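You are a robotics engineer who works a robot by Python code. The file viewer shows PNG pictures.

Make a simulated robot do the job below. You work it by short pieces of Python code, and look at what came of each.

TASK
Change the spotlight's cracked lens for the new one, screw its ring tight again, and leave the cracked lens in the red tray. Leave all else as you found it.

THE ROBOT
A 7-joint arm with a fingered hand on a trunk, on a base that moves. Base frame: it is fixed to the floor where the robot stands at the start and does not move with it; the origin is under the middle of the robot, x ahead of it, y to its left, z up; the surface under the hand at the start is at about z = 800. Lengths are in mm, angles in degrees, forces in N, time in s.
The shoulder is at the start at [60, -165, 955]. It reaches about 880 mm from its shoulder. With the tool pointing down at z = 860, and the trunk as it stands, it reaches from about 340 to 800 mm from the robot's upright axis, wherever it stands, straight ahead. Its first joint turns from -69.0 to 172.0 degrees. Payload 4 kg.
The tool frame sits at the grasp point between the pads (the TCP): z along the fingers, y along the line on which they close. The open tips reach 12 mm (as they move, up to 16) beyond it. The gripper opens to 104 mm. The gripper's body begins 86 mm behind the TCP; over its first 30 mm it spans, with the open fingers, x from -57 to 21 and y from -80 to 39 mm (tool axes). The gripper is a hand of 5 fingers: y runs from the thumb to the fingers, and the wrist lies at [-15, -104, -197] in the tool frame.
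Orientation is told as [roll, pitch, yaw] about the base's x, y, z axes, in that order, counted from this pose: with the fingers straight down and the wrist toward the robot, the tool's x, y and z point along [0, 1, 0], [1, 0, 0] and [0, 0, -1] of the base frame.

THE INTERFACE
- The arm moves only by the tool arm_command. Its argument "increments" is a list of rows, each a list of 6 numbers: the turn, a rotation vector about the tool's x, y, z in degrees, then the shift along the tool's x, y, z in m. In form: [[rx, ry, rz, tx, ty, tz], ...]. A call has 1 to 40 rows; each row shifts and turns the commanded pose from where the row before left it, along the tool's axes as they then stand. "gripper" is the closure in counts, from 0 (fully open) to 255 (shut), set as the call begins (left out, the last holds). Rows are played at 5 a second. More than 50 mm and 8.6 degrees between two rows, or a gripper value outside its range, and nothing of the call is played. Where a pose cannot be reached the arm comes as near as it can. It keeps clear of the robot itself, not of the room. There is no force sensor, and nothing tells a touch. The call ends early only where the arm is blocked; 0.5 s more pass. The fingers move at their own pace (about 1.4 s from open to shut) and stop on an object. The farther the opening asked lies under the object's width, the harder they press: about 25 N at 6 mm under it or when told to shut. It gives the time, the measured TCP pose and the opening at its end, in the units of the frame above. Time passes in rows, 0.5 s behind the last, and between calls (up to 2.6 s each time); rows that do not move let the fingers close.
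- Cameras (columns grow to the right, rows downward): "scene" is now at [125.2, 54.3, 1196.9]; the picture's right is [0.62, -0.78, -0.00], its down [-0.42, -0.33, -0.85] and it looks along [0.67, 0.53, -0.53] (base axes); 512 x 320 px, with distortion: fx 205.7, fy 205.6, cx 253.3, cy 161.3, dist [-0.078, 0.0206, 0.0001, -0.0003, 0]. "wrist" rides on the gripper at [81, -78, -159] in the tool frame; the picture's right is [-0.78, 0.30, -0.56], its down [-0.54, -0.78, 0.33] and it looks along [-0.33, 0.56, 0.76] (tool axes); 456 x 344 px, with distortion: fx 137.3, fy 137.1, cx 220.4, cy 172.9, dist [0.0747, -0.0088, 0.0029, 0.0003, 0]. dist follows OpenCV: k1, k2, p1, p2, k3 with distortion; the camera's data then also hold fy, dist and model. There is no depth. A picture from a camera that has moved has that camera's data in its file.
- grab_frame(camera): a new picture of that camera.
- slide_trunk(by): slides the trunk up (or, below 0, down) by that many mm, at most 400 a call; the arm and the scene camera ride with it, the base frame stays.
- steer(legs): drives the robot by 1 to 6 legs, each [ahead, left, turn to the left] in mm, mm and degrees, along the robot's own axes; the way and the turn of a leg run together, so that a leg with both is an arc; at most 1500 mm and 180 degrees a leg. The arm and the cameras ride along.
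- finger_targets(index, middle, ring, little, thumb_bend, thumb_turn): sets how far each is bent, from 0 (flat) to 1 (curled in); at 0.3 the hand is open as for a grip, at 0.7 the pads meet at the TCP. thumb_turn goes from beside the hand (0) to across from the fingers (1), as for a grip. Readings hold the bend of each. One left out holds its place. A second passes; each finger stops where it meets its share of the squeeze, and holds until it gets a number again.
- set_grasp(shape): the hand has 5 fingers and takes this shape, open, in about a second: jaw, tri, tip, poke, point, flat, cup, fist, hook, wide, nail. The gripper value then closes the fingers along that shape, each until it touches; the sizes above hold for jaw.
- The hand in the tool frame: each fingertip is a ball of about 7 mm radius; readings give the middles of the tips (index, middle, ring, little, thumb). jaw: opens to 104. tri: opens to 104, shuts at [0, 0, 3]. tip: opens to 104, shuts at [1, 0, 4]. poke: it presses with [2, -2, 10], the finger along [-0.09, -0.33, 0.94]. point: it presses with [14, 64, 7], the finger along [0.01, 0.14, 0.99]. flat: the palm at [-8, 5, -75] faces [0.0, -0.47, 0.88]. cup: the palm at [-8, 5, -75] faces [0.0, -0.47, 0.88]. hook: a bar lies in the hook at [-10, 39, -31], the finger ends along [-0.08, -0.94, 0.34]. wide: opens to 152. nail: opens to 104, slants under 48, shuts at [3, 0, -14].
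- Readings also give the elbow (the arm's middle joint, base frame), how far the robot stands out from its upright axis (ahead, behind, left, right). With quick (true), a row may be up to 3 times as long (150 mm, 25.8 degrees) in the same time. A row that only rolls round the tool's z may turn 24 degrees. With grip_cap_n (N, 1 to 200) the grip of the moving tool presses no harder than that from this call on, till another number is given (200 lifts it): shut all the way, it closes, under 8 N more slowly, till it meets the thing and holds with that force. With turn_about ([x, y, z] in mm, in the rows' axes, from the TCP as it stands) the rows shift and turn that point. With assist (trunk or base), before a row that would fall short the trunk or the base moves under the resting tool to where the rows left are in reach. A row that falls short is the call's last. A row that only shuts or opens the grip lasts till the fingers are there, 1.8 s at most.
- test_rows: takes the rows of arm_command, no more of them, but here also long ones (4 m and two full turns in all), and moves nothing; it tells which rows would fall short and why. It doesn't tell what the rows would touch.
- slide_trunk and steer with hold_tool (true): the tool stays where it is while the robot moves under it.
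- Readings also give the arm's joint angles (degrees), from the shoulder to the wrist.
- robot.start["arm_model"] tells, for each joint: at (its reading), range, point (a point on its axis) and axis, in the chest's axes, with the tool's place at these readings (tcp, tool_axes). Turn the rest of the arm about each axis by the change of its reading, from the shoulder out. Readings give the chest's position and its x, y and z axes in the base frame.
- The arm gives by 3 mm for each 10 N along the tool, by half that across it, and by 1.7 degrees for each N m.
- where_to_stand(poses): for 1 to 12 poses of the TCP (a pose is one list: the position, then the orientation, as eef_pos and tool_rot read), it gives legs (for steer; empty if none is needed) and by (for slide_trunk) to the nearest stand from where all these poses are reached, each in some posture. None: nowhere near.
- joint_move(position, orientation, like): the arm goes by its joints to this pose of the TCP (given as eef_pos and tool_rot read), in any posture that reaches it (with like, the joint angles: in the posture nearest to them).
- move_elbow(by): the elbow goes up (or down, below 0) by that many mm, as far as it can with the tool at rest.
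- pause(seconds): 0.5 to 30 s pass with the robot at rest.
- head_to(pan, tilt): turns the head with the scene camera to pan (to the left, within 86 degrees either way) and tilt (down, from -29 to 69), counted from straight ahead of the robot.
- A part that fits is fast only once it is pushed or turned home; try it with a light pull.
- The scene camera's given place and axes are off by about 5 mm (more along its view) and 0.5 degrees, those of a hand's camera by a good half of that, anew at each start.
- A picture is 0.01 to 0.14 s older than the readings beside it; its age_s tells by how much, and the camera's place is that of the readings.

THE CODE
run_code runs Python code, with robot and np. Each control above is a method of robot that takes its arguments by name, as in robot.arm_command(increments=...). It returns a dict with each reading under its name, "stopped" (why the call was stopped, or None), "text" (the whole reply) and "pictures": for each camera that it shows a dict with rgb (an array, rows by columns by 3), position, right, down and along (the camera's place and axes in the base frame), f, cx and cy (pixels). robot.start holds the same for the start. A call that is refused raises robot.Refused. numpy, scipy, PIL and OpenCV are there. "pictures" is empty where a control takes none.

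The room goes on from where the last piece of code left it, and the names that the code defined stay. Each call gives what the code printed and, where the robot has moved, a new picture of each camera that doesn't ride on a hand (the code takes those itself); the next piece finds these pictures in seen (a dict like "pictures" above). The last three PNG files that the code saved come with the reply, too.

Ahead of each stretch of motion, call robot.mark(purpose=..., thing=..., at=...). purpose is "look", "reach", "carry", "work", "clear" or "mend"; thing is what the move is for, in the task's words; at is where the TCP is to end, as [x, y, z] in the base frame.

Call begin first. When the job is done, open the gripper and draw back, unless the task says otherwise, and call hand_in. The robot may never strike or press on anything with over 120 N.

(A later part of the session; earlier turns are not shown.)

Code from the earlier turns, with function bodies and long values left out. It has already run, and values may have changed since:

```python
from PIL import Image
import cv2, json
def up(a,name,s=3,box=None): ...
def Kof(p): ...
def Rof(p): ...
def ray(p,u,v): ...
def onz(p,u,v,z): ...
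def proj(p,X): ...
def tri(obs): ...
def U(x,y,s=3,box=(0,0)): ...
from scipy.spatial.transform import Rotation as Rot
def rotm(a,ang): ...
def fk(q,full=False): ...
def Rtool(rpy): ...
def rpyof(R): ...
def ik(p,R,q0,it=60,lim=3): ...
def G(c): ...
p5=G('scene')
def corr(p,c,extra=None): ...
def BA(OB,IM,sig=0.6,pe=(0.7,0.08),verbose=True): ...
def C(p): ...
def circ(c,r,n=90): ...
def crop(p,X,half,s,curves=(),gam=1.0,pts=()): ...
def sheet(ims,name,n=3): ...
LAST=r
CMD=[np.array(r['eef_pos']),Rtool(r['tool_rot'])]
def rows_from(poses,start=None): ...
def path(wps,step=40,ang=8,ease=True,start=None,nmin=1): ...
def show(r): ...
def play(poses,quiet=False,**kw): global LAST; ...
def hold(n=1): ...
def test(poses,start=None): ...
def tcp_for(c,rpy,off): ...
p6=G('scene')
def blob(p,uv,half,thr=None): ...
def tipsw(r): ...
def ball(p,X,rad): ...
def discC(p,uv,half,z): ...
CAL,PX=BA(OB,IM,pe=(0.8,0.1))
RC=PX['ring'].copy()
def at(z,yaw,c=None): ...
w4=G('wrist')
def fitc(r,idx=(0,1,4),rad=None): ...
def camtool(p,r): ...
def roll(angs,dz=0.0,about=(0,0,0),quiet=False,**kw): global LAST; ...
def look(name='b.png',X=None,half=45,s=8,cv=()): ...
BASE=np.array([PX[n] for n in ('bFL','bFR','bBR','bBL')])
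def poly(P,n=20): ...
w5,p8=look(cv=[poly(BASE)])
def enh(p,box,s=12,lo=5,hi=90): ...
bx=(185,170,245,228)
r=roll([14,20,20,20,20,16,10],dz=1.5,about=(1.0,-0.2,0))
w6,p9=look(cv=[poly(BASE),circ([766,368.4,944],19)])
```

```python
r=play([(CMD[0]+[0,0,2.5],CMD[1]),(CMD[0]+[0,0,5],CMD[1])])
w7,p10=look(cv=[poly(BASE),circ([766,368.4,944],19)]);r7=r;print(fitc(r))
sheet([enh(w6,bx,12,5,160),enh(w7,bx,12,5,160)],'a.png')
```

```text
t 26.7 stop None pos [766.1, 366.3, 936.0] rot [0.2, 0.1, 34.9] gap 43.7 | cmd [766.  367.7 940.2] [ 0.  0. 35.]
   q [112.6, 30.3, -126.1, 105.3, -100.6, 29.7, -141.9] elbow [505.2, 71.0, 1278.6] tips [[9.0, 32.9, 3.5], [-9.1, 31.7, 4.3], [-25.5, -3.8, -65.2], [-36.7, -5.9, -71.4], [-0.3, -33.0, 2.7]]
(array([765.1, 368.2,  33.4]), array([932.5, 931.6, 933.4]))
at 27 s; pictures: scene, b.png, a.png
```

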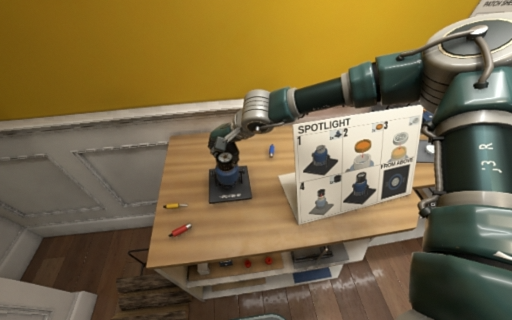

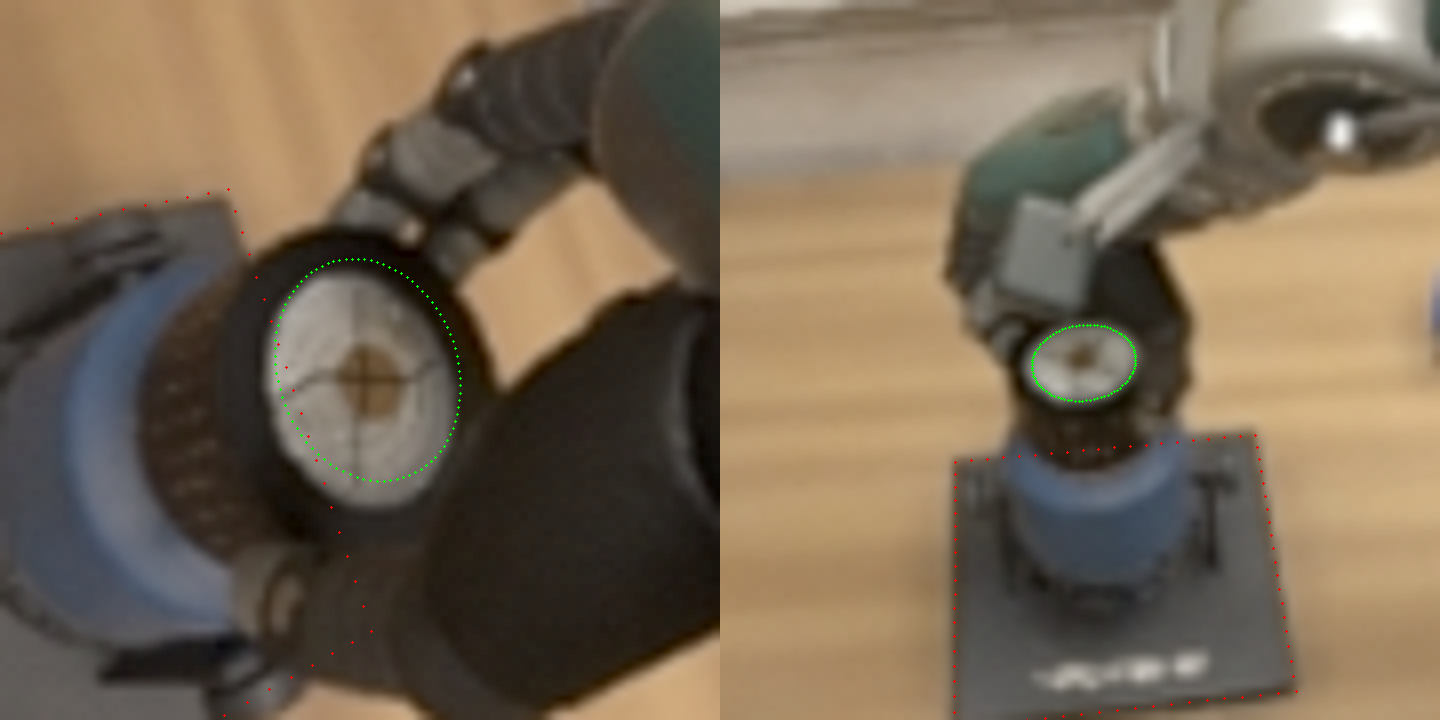

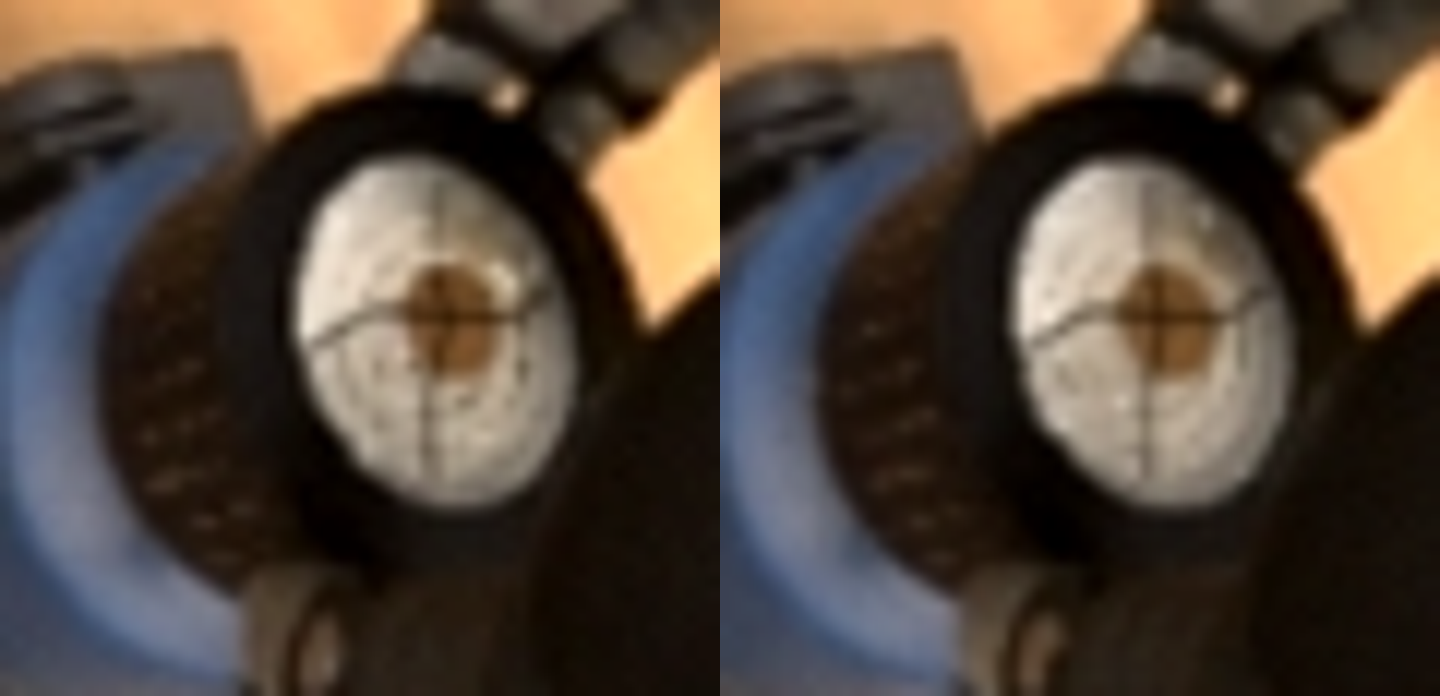

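```python
AXC=np.array([765.3,368.6])
r=play([at(936,35),at(936,35)],gripper=72,quiet=True)
r=roll([-12,-22,-23,-23,-23,-23,-23,-19,-12])
r=play(hold(1),gripper=255);print(fitc(r))
w8=G('wrist');r8=r
r=roll([10,18,22,22,22,22,22,18,14,10],dz=3.0,about=(0.5,0,0))
w9,p11=look(cv=[poly(BASE),circ([765.3,368.6,944],19)]);r9=r;print(fitc(r))
sheet([enh(w8,bx,12,5,160),enh(w9,bx,12,5,160)],'a.png')
```

```text
t 30.0 stop None pos [765.0, 368.3, 937.2] rot [-0.1, -0.2, -145.3] gap 76.6 | cmd [765.3 368.6 936. ] [   0.    0. -145.]
   q [96.1, -1.8, -111.2, 53.4, -67.6, 113.7, 7.4] elbow [592.4, 249.3, 1203.2] tips [[9.1, 44.4, 3.8], [-9.4, 45.3, 4.7], [-24.6, -7.1, -56.1], [-36.0, -7.6, -62.5], [-0.2, -45.8, 2.4]]
t 31.9 stop None pos [765.1, 368.8, 936.7] rot [0.0, 0.0, -145.0] gap 45.4 | cmd [765.3 368.6 936. ] [   0.    0. -145.]
   q [96.1, -1.8, -111.2, 53.5, -67.7, 113.5, 7.2] elbow [592.4, 249.3, 1203.2] tips [[8.7, 32.4, 3.4], [-9.1, 31.9, 4.0], [-24.3, -7.1, -60.5], [-35.7, -8.4, -65.6], [-0.1, -33.0, 3.2]]
(array([765.3, 368.1,  33.2]), array([933.3, 932.7, 933.5]))
t 34.4 stop None pos [764.3, 368.1, 938.4] rot [0.0, 0.0, 35.1] gap 43.6 | cmd [765.9 367.8 939. ] [ 0.  0. 35.]
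   q [113.1, 30.0, -126.7, 105.4, -100.3, 29.1, -141.9] elbow [505.6, 79.6, 1285.3] tips [[8.7, 32.4, 3.4], [-9.2, 30.8, 3.7], [-24.7, -3.7, -66.0], [-36.9, -5.4, -70.3], [-1.0, -33.3, 3.9]]
(array([762.6, 370.1,  33.2]), array([935. , 934.7, 934.5]))
at 34 s; pictures: scene, b.png, a.png
```

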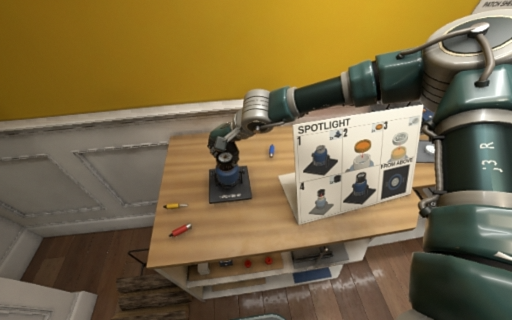

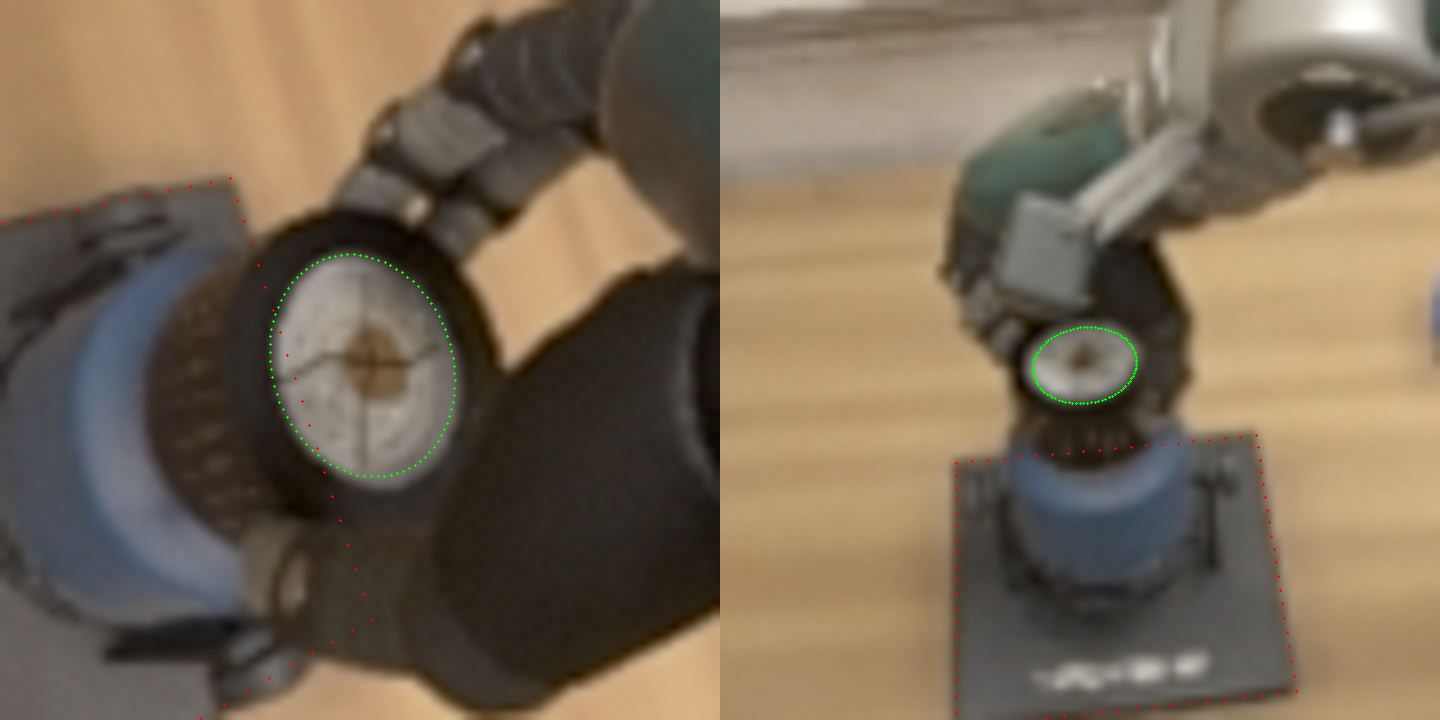

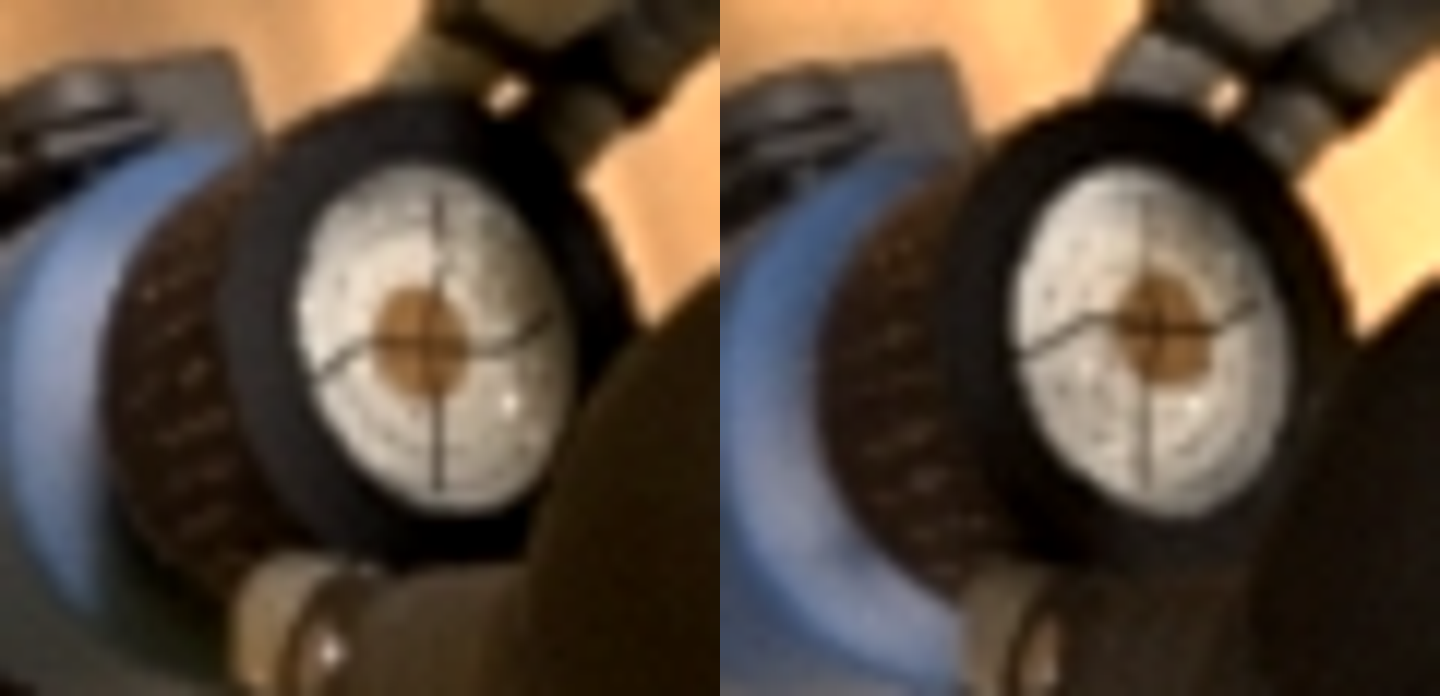

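```python
r=play([(CMD[0]+[0,0,2],CMD[1]),(CMD[0]+[0,0,4.5],CMD[1])])
w10,p12=look(cv=[poly(BASE),circ([765.3,368.6,944],19)]);r10=r;print(fitc(r))
sheet([enh(w9,bx,12,5,160),enh(w10,bx,12,5,160)],'a.png')
```

```text
t 35.3 stop None pos [765.1, 368.5, 938.9] rot [0.2, 0.2, 34.9] gap 42.8 | cmd [765.9 367.8 943.5] [ 0.  0. 35.]
   q [113.3, 30.1, -126.5, 105.5, -100.0, 29.4, -141.9] elbow [502.0, 75.1, 1282.6] tips [[8.6, 31.3, 3.9], [-7.8, 30.9, 4.0], [-24.7, -3.7, -66.0], [-36.9, -5.4, -70.3], [-1.0, -33.3, 3.9]]
(array([763.9, 369.1,  32.8]), array([934.9, 934.8, 935.1]))
at 35 s; pictures: scene, b.png, a.png
```

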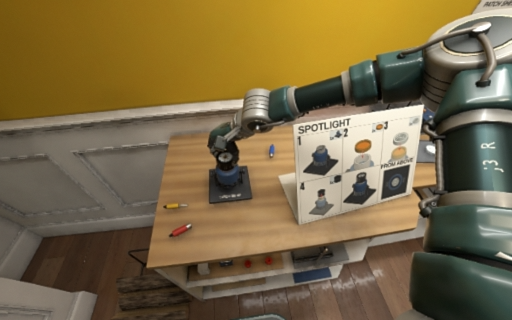

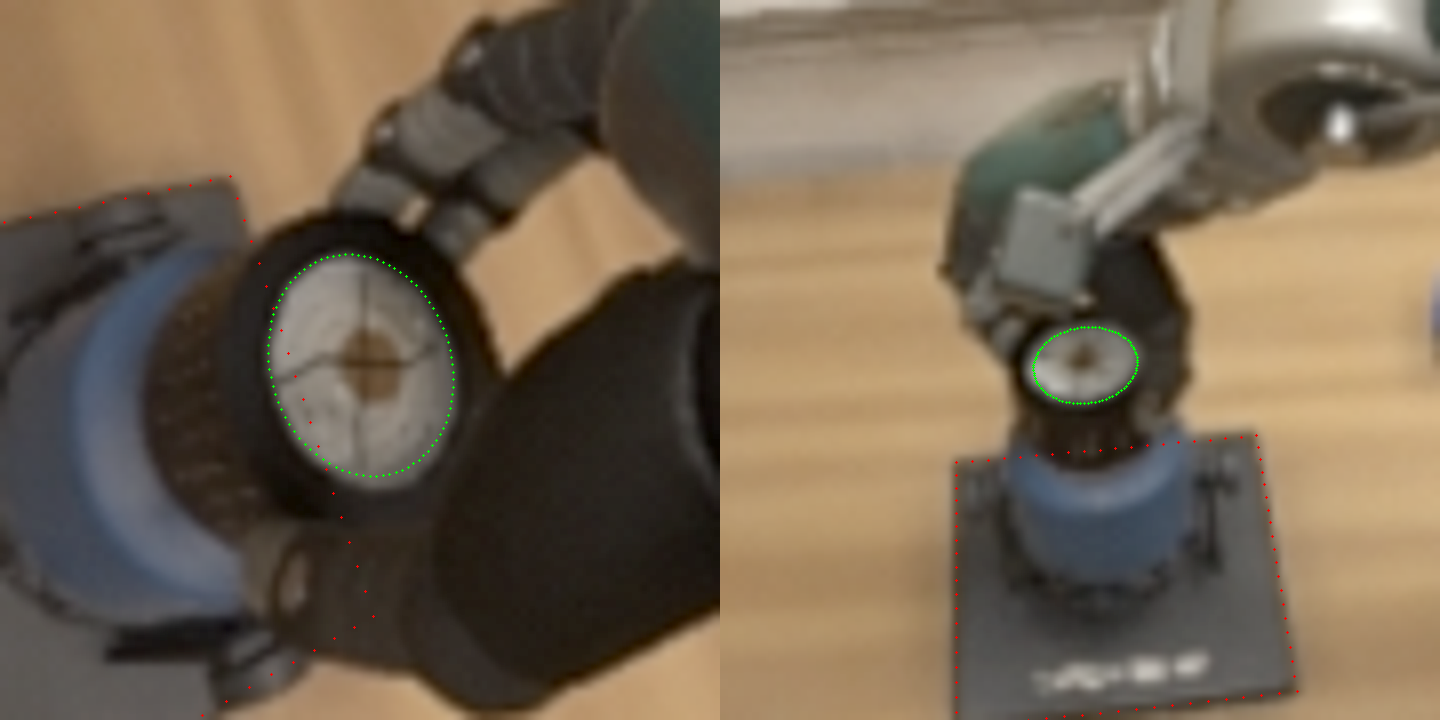

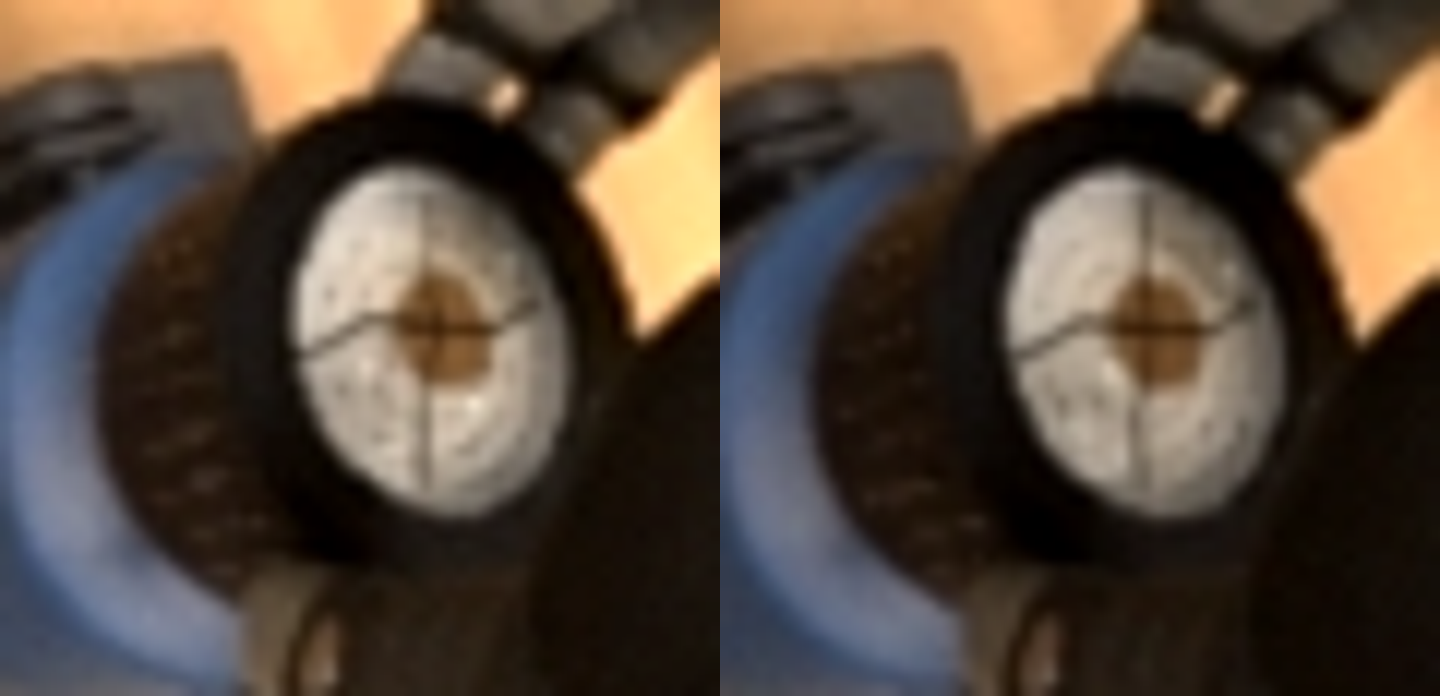

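```python
def align(a,b,box,mask=None):
    A=cv2.cvtColor(a['rgb'],cv2.COLOR_RGB2GRAY).astype(np.float32);B=cv2.cvtColor(b['rgb'],cv2.COLOR_RGB2GRAY).astype(np.float32)
    t=A[box[1]:box[3],box[0]:box[2]];W=np.array([[1,0,box[0]],[0,1,box[1]]],np.float32)
    cc,W=cv2.findTransformECC(t,B,W,cv2.MOTION_TRANSLATION,(3,100,1e-6),None,1)
    return np.round([W[0,2]-box[0],W[1,2]-box[1],cc],2).tolist()
for n,p in [('p6',p6),('p9',p9),('p10',p10),('p11',p11),('p12',p12)]:
    cn=blob(p,(224,156),14);e=cv2.fitEllipse(cn.astype(np.float32))
    print(n,'base',align(p5,p,(203,185,256,206)),'body',align(p5,p,(214,171,240,186)),'disc',np.round(e[0],2).tolist(),np.round(e[1],2).tolist())
cn=blob(p5,(224,156),14);print(cv2.fitEllipse(cn.astype(np.float32)))
print(proj(C(p5),[[765,368,944],[765,368,947]]).round(2).tolist())
sheet([enh(p,(208,143,244,183),12,0,140) for p in (p5,p9,p11,p12)],'a.png',4)
bx2=(160,160,250,235)
sheet([enh(p,bx2,8,0,140) for p in (w4,w8,w6,w9)],'b.png',2)
```

```text
p6 base [0.75, 0.42, 0.96] body [1.08, 0.49, 0.96] disc [225.46, 157.04] [9.34, 13.33]
p9 base [0.76, 0.19, 0.97] body [0.17, 0.18, 0.94] disc [224.72, 156.94] [9.03, 13.96]
p10 base [0.73, 0.28, 0.96] body [0.18, 0.28, 0.94] disc [224.74, 157.0] [9.19, 13.96]
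p11 base [0.74, 0.32, 0.96] body [0.26, 0.36, 0.95] disc [224.82, 156.92] [9.03, 13.99]
p12 base [0.72, 0.39, 0.96] body [0.23, 0.45, 0.95] disc [224.82, 157.03] [8.94, 13.86]
((224.32171630859375, 156.61073303222656), (9.25104808807373, 13.62819766998291), 83.21260070800781)
[[224.64, 156.63], [224.54, 155.94]]
at 35 s; pictures: a.png, b.png
```

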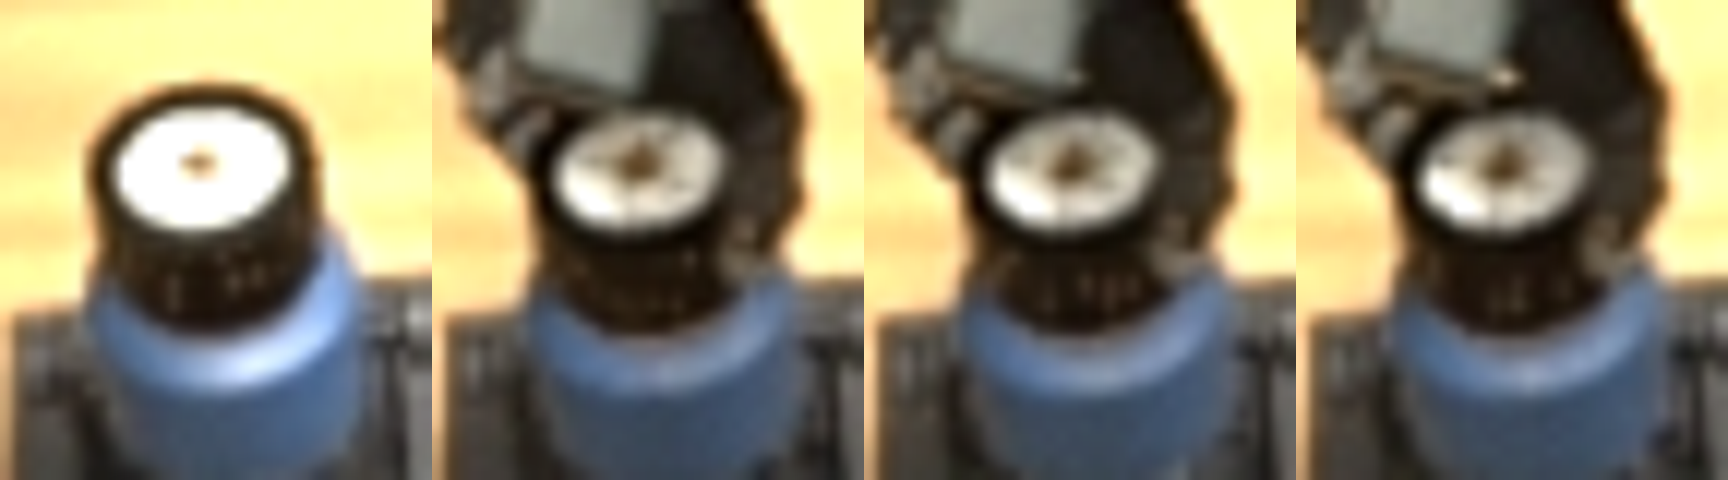

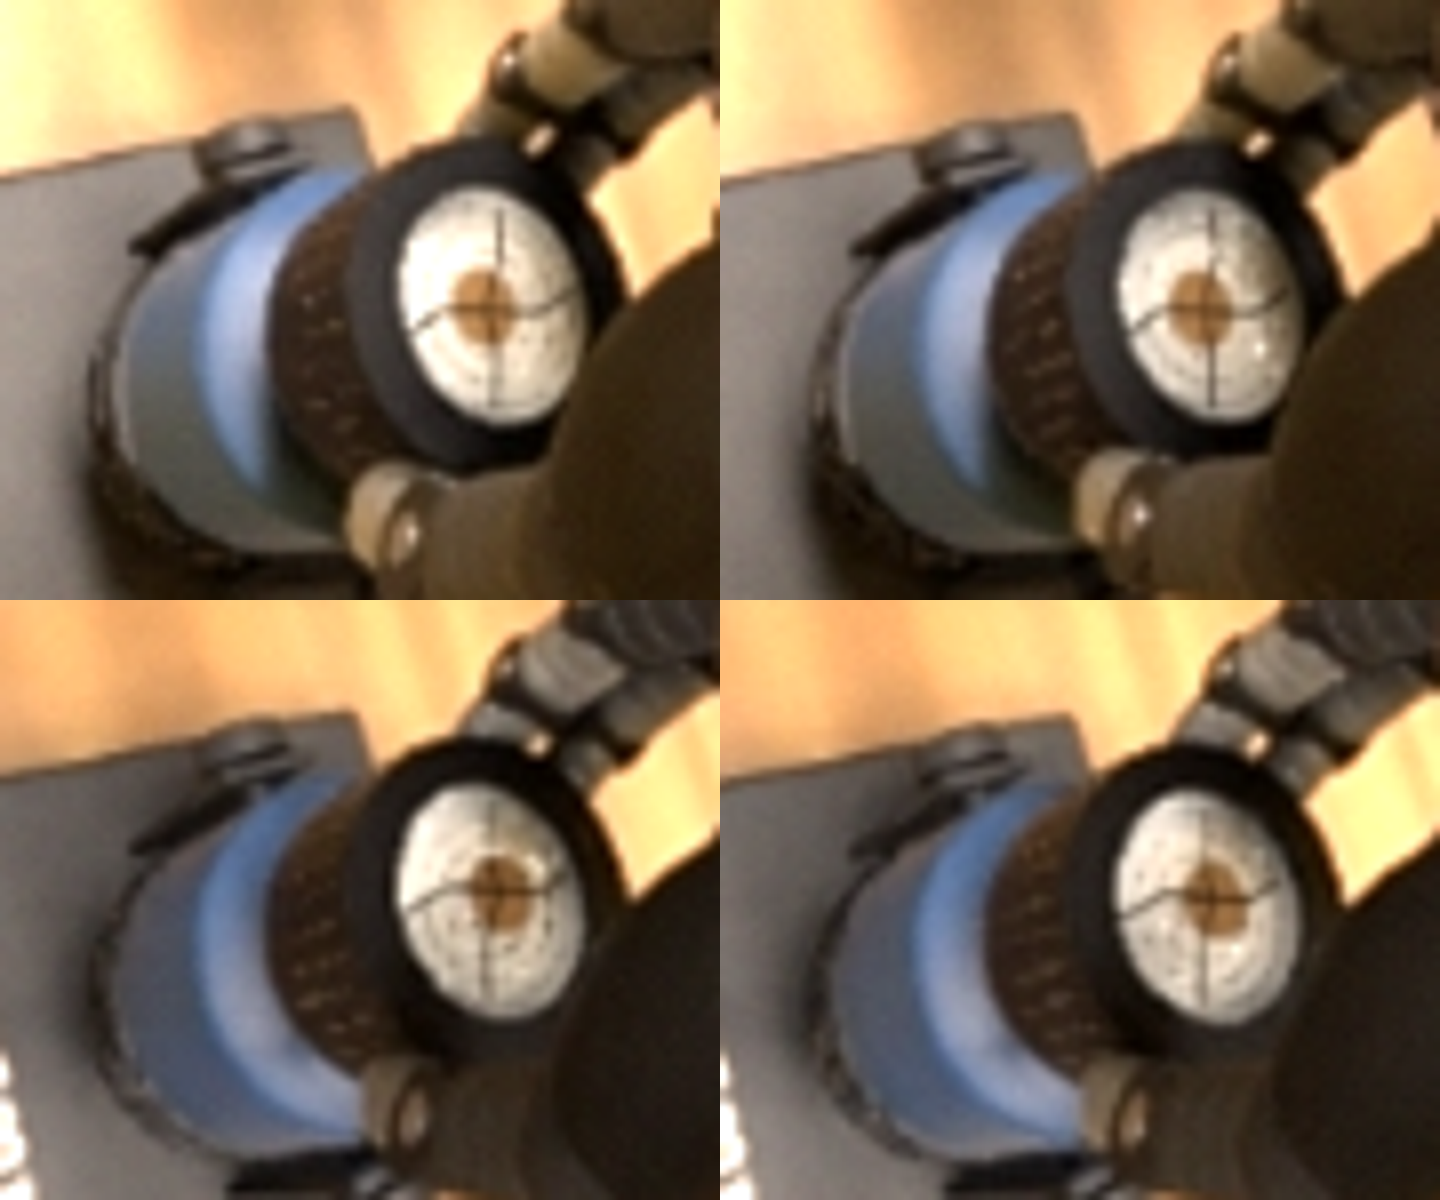

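```python
from scipy import ndimage as ni
np.set_printoptions(precision=2,suppress=True)
def lin(p): return (p['rgb'].astype(float)/255)**2.2
def edges(img,c,r0,r1,angs,sign):
    out=[]
    for a in angs:
        d=np.array([np.cos(a),np.sin(a)]);t=np.arange(r0,r1,0.1);P=c+t[:,None]*d
        v=ni.map_coordinates(img,[P[:,1],P[:,0]],order=3);g=sign*np.gradient(ni.gaussian_filter1d(v,3))
        out.append(P[np.argmax(g)])
    return np.array(out)
def spot(p,c):
    a=p['rgb'].astype(float);m=(a[...,0]-a[...,2])/(a[...,0]+a[...,2]+1)
    e=edges(m,np.array(c,float),2.5,7,np.linspace(0,2*np.pi,48,endpoint=False),-1);return np.array(cv2.fitEllipse(e.astype(np.float32))[0]),e
for n,p,c in [('w4',w4,(220.3,198)),('w5',w5,(220,195.5)),('w6',w6,(222,196)),('w7',w7,(222,196)),('w8',w8,(220,198)),('w9',w9,(221.5,196.7)),('w10',w10,(221,197))]:
    g=p['rgb'].astype(float).mean(2)
    s,_=spot(p,c)
    e=edges(g,np.array([221,197.5]),8,19,np.linspace(0,2*np.pi,72,endpoint=False),-1);E=cv2.fitEllipse(e.astype(np.float32))
    b=p['rgb'].astype(float)[...,2]
    e2=edges(b,np.array([221,201.]),23,32,np.radians(np.linspace(172,188,7)),1)
    e3=edges(b,np.array([221,201.]),32,41,np.radians(np.linspace(172,188,7)),-1)
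    print(n,'spot',s,'hole',np.array(E[0]),np.array(E[1]),'rel',s-E[0],'ringbottom',e2.mean(0),'shoulder',e3.mean(0))
P=C(w6);print(proj(P,[765,368,947])-proj(P,[765,368,944]))
```

```text
w4 spot [220.06 198.01] hole [221.11 197.68] [22.33 29.68] rel [-1.05  0.33] ringbottom [192.68 201.  ] shoulder [185.21 201.02]
w5 spot [219.89 196.06] hole [221.06 197.29] [22.03 29.67] rel [-1.17 -1.23] ringbottom [191.6  200.86] shoulder [185.27 201.01]
w6 spot [222.21 196.26] hole [220.77 197.35] [22.09 29.71] rel [ 1.44 -1.09] ringbottom [192.58 201.  ] shoulder [184.44 201.01]
w7 spot [221.86 196.33] hole [220.58 197.35] [22.26 29.43] rel [ 1.28 -1.02] ringbottom [192.51 201.  ] shoulder [184.13 201.02]
w8 spot [219.66 198.15] hole [221.21 197.59] [23.52 28.47] rel [-1.55  0.56] ringbottom [192.71 201.02] shoulder [185.31 201.02]
w9 spot [221.52 197.2 ] hole [220.49 197.99] [22.09 29.14] rel [ 1.03 -0.78] ringbottom [192.48 201.  ] shoulder [184.33 201.03]
w10 spot [220.93 197.33] hole [220.68 198.15] [24.83 28.6 ] rel [ 0.26 -0.81] ringbottom [192.17 201.02] shoulder [184.23 201.02]
[[ 1.25 -0.46]]
at 35 s; pictures: none, as the robot has not moved
```

```python
r=play([at(938,35),at(937,35)],gripper=72,quiet=True)
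r=roll([-12,-22,-23,-23,-23,-23,-23,-19,-12],dz=-1.0)
r=play(hold(1),gripper=255);print(fitc(r))
w11=G('wrist');r11=r
r=roll([10,18,22,22,22,22,22,18,14,10],dz=6.0,about=(0.5,0,0))
w12,p13=look(cv=[poly(BASE),circ([765.3,368.6,944],19)]);r12=r;print(fitc(r))
def meas(p,c):
    g=p['rgb'].astype(float).mean(2);s,_=spot(p,c)
    e=edges(g,np.array([221,197.5]),8,19,np.linspace(0,2*np.pi,72,endpoint=False),-1);E=cv2.fitEllipse(e.astype(np.float32))
    b=p['rgb'].astype(float)[...,2]
    e2=edges(b,np.array([221,201.]),23,32,np.radians(np.linspace(172,188,7)),1)
    e3=edges(b,np.array([221,201.]),32,41,np.radians(np.linspace(172,188,7)),-1)
    print('spot',s,'hole',np.array(E[0]),np.array(E[1]),'rel',s-E[0],'ringbottom',e2.mean(0),'shoulder',e3.mean(0))
meas(w11,(219.5,198));meas(w12,(221,197))
sheet([enh(p,bx2,8,0,140) for p in (w8,w11,w9,w12)],'a.png',2)
```

```text
t 39.7 stop None pos [764.1, 368.5, 937.3] rot [-0.1, 0.1, -145.0] gap 73.8 | cmd [765.3 368.6 936. ] [   0.    0. -145.]
   q [96.6, -1.7, -111.4, 53.6, -67.2, 113.6, 7.1] elbow [594.8, 248.6, 1201.4] tips [[8.7, 44.2, 3.8], [-9.0, 44.9, 3.6], [-25.2, -7.0, -55.2], [-37.5, -8.5, -61.7], [-0.2, -45.7, 3.2]]
t 41.4 stop None pos [764.3, 368.7, 937.1] rot [-0.1, 0.1, -144.9] gap 46.6 | cmd [765.3 368.6 936. ] [   0.    0. -145.]
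   q [96.6, -1.7, -111.4, 53.7, -67.3, 113.5, 7.1] elbow [594.8, 248.6, 1201.4] tips [[9.2, 32.1, 4.5], [-9.1, 31.5, 2.8], [-23.8, -6.6, -59.4], [-36.5, -8.1, -66.6], [-0.3, -32.2, 2.8]]
(array([764.55, 367.57,  32.68]), array([932.53, 934.26, 934.36]))
t 43.9 stop None pos [764.8, 366.8, 938.3] rot [-0.3, -0.1, 35.3] gap 44.2 | cmd [765.87 367.78 942.  ] [ 0.  0. 35.]
   q [113.0, 30.5, -126.2, 105.8, -101.0, 29.6, -141.9] elbow [502.7, 73.4, 1285.0] tips [[8.6, 31.9, 3.5], [-8.7, 31.9, 3.8], [-25.3, -4.6, -66.2], [-36.7, -6.2, -70.7], [-0.3, -32.2, 2.8]]
(array([765.2 , 367.  ,  32.63]), array([934.81, 934.6 , 935.45]))
spot [219.92 197.94] hole [221.33 197.51] [21.29 29.33] rel [-1.41  0.43] ringbottom [193.31 201.  ] shoulder [185.21 201.03]
spot [220.97 196.66] hole [220.67 197.47] [23.7  27.94] rel [ 0.3  -0.81] ringbottom [192.08 201.  ] shoulder [184.07 201.  ]
at 44 s; pictures: scene, b.png, a.png
```

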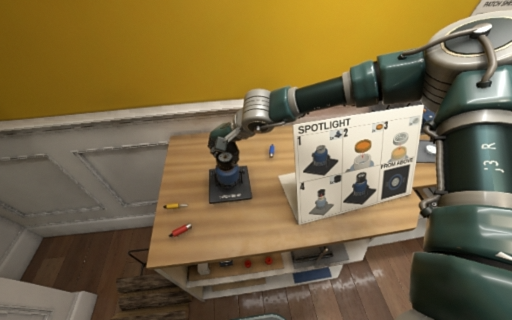

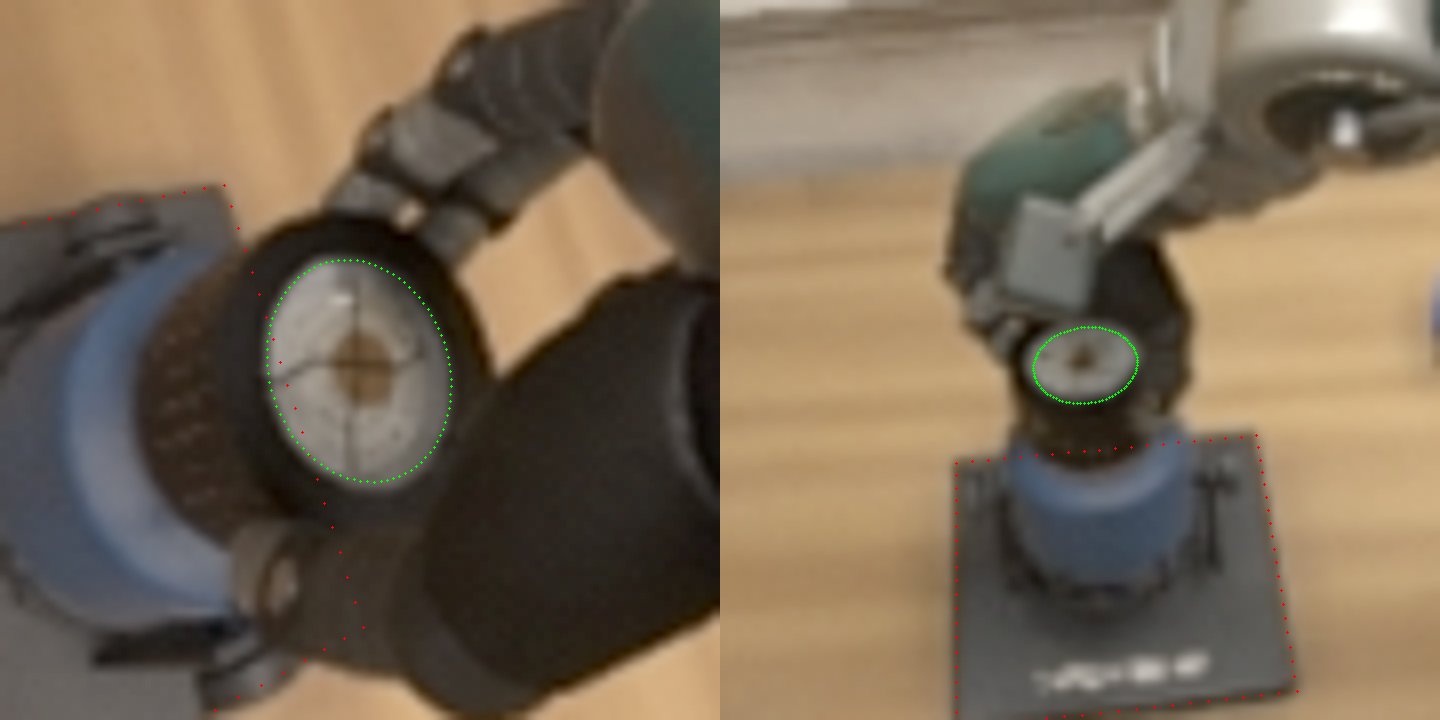

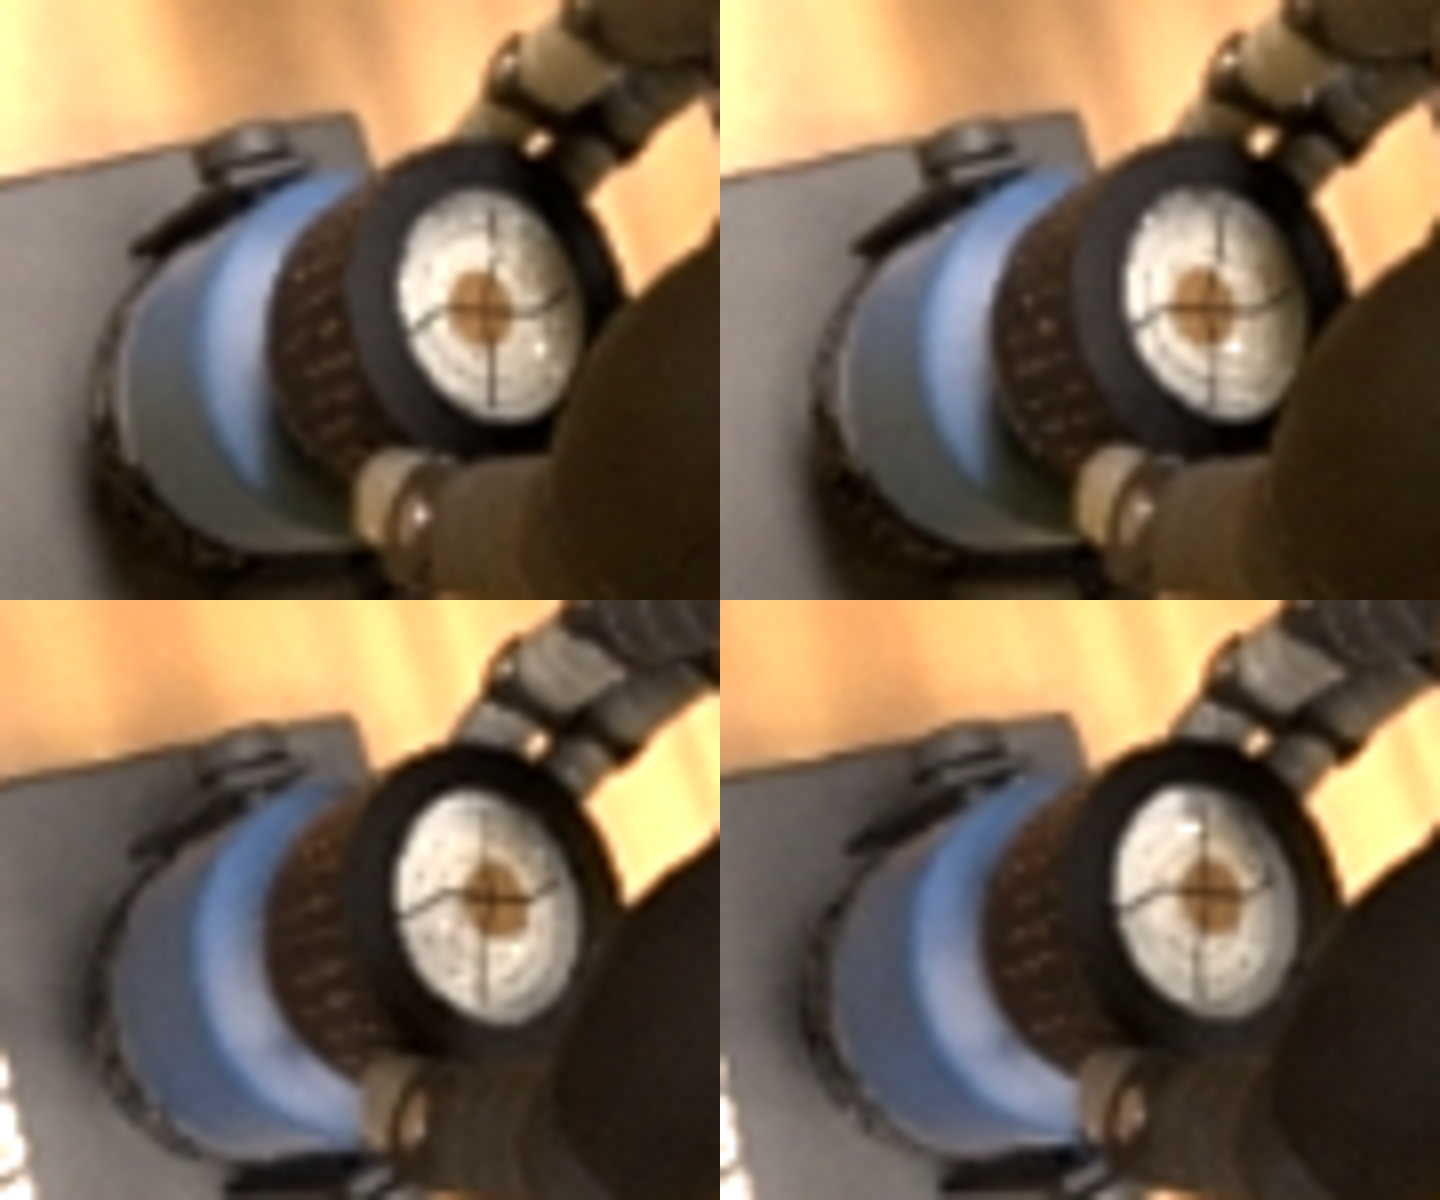

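```python
r=play([at(938,35),at(937,35)],gripper=72,quiet=True)
r=roll([-12,-22,-23,-23,-23,-23,-23,-19,-12],dz=-0.5,quiet=True)
r=play(hold(1),gripper=255);print(fitc(r))
w13=G('wrist');r13=r
r=roll([10,18,22,22,22,22,22,18,14,10],dz=6.0,about=(0.3,0,0))
w14,p14=look(cv=[poly(BASE),circ([765.3,368.6,944],19)]);r14=r;print(fitc(r))
meas(w13,(219.5,198));meas(w14,(221,197))
sheet([enh(p,bx2,8,0,140) for p in (w11,w13,w12,w14)],'a.png',2)
```

```text
t 48.7 stop None pos [765.3, 368.5, 936.5] rot [-0.1, -0.1, -145.1] gap 55.4 | cmd [765.3 368.6 936.5] [   0.    0. -145.]
   q [95.7, -1.7, -110.1, 53.3, -68.5, 114.2, 7.4] elbow [595.4, 246.5, 1197.7] tips [[7.4, 35.0, 3.2], [-8.7, 35.1, 3.0], [-25.8, -7.7, -54.4], [-36.8, -8.5, -60.9], [0.2, -36.0, 2.9]]
(array([764.82, 369.23,  35.99]), array([933.35, 933.58, 933.54]))
t 51.1 stop None pos [765.2, 366.7, 938.3] rot [0.2, 0.1, 35.1] gap 44.6 | cmd [765.64 368.11 942.5 ] [ 0.  0. 35.]
   q [111.7, 30.9, -124.7, 105.4, -100.7, 30.8, -142.7] elbow [505.9, 70.8, 1274.2] tips [[8.5, 31.7, 3.9], [-8.1, 32.6, 4.0], [-24.7, -5.6, -65.2], [-37.1, -5.8, -70.3], [1.0, -33.1, 3.0]]
(array([766.1 , 365.46,  33.22]), array([934.37, 934.21, 935.36]))
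spot [219.79 198.01] hole [220.89 197.19] [20.54 29.37] rel [-1.1   0.82] ringbottom [193.22 201.  ] shoulder [185.21 201.02]
spot [221.   196.83] hole [220.81 197.43] [23.33 28.29] rel [ 0.2 -0.6] ringbottom [192.55 201.  ] shoulder [184.2  201.01]
at 51 s; pictures: scene, b.png, a.png
```

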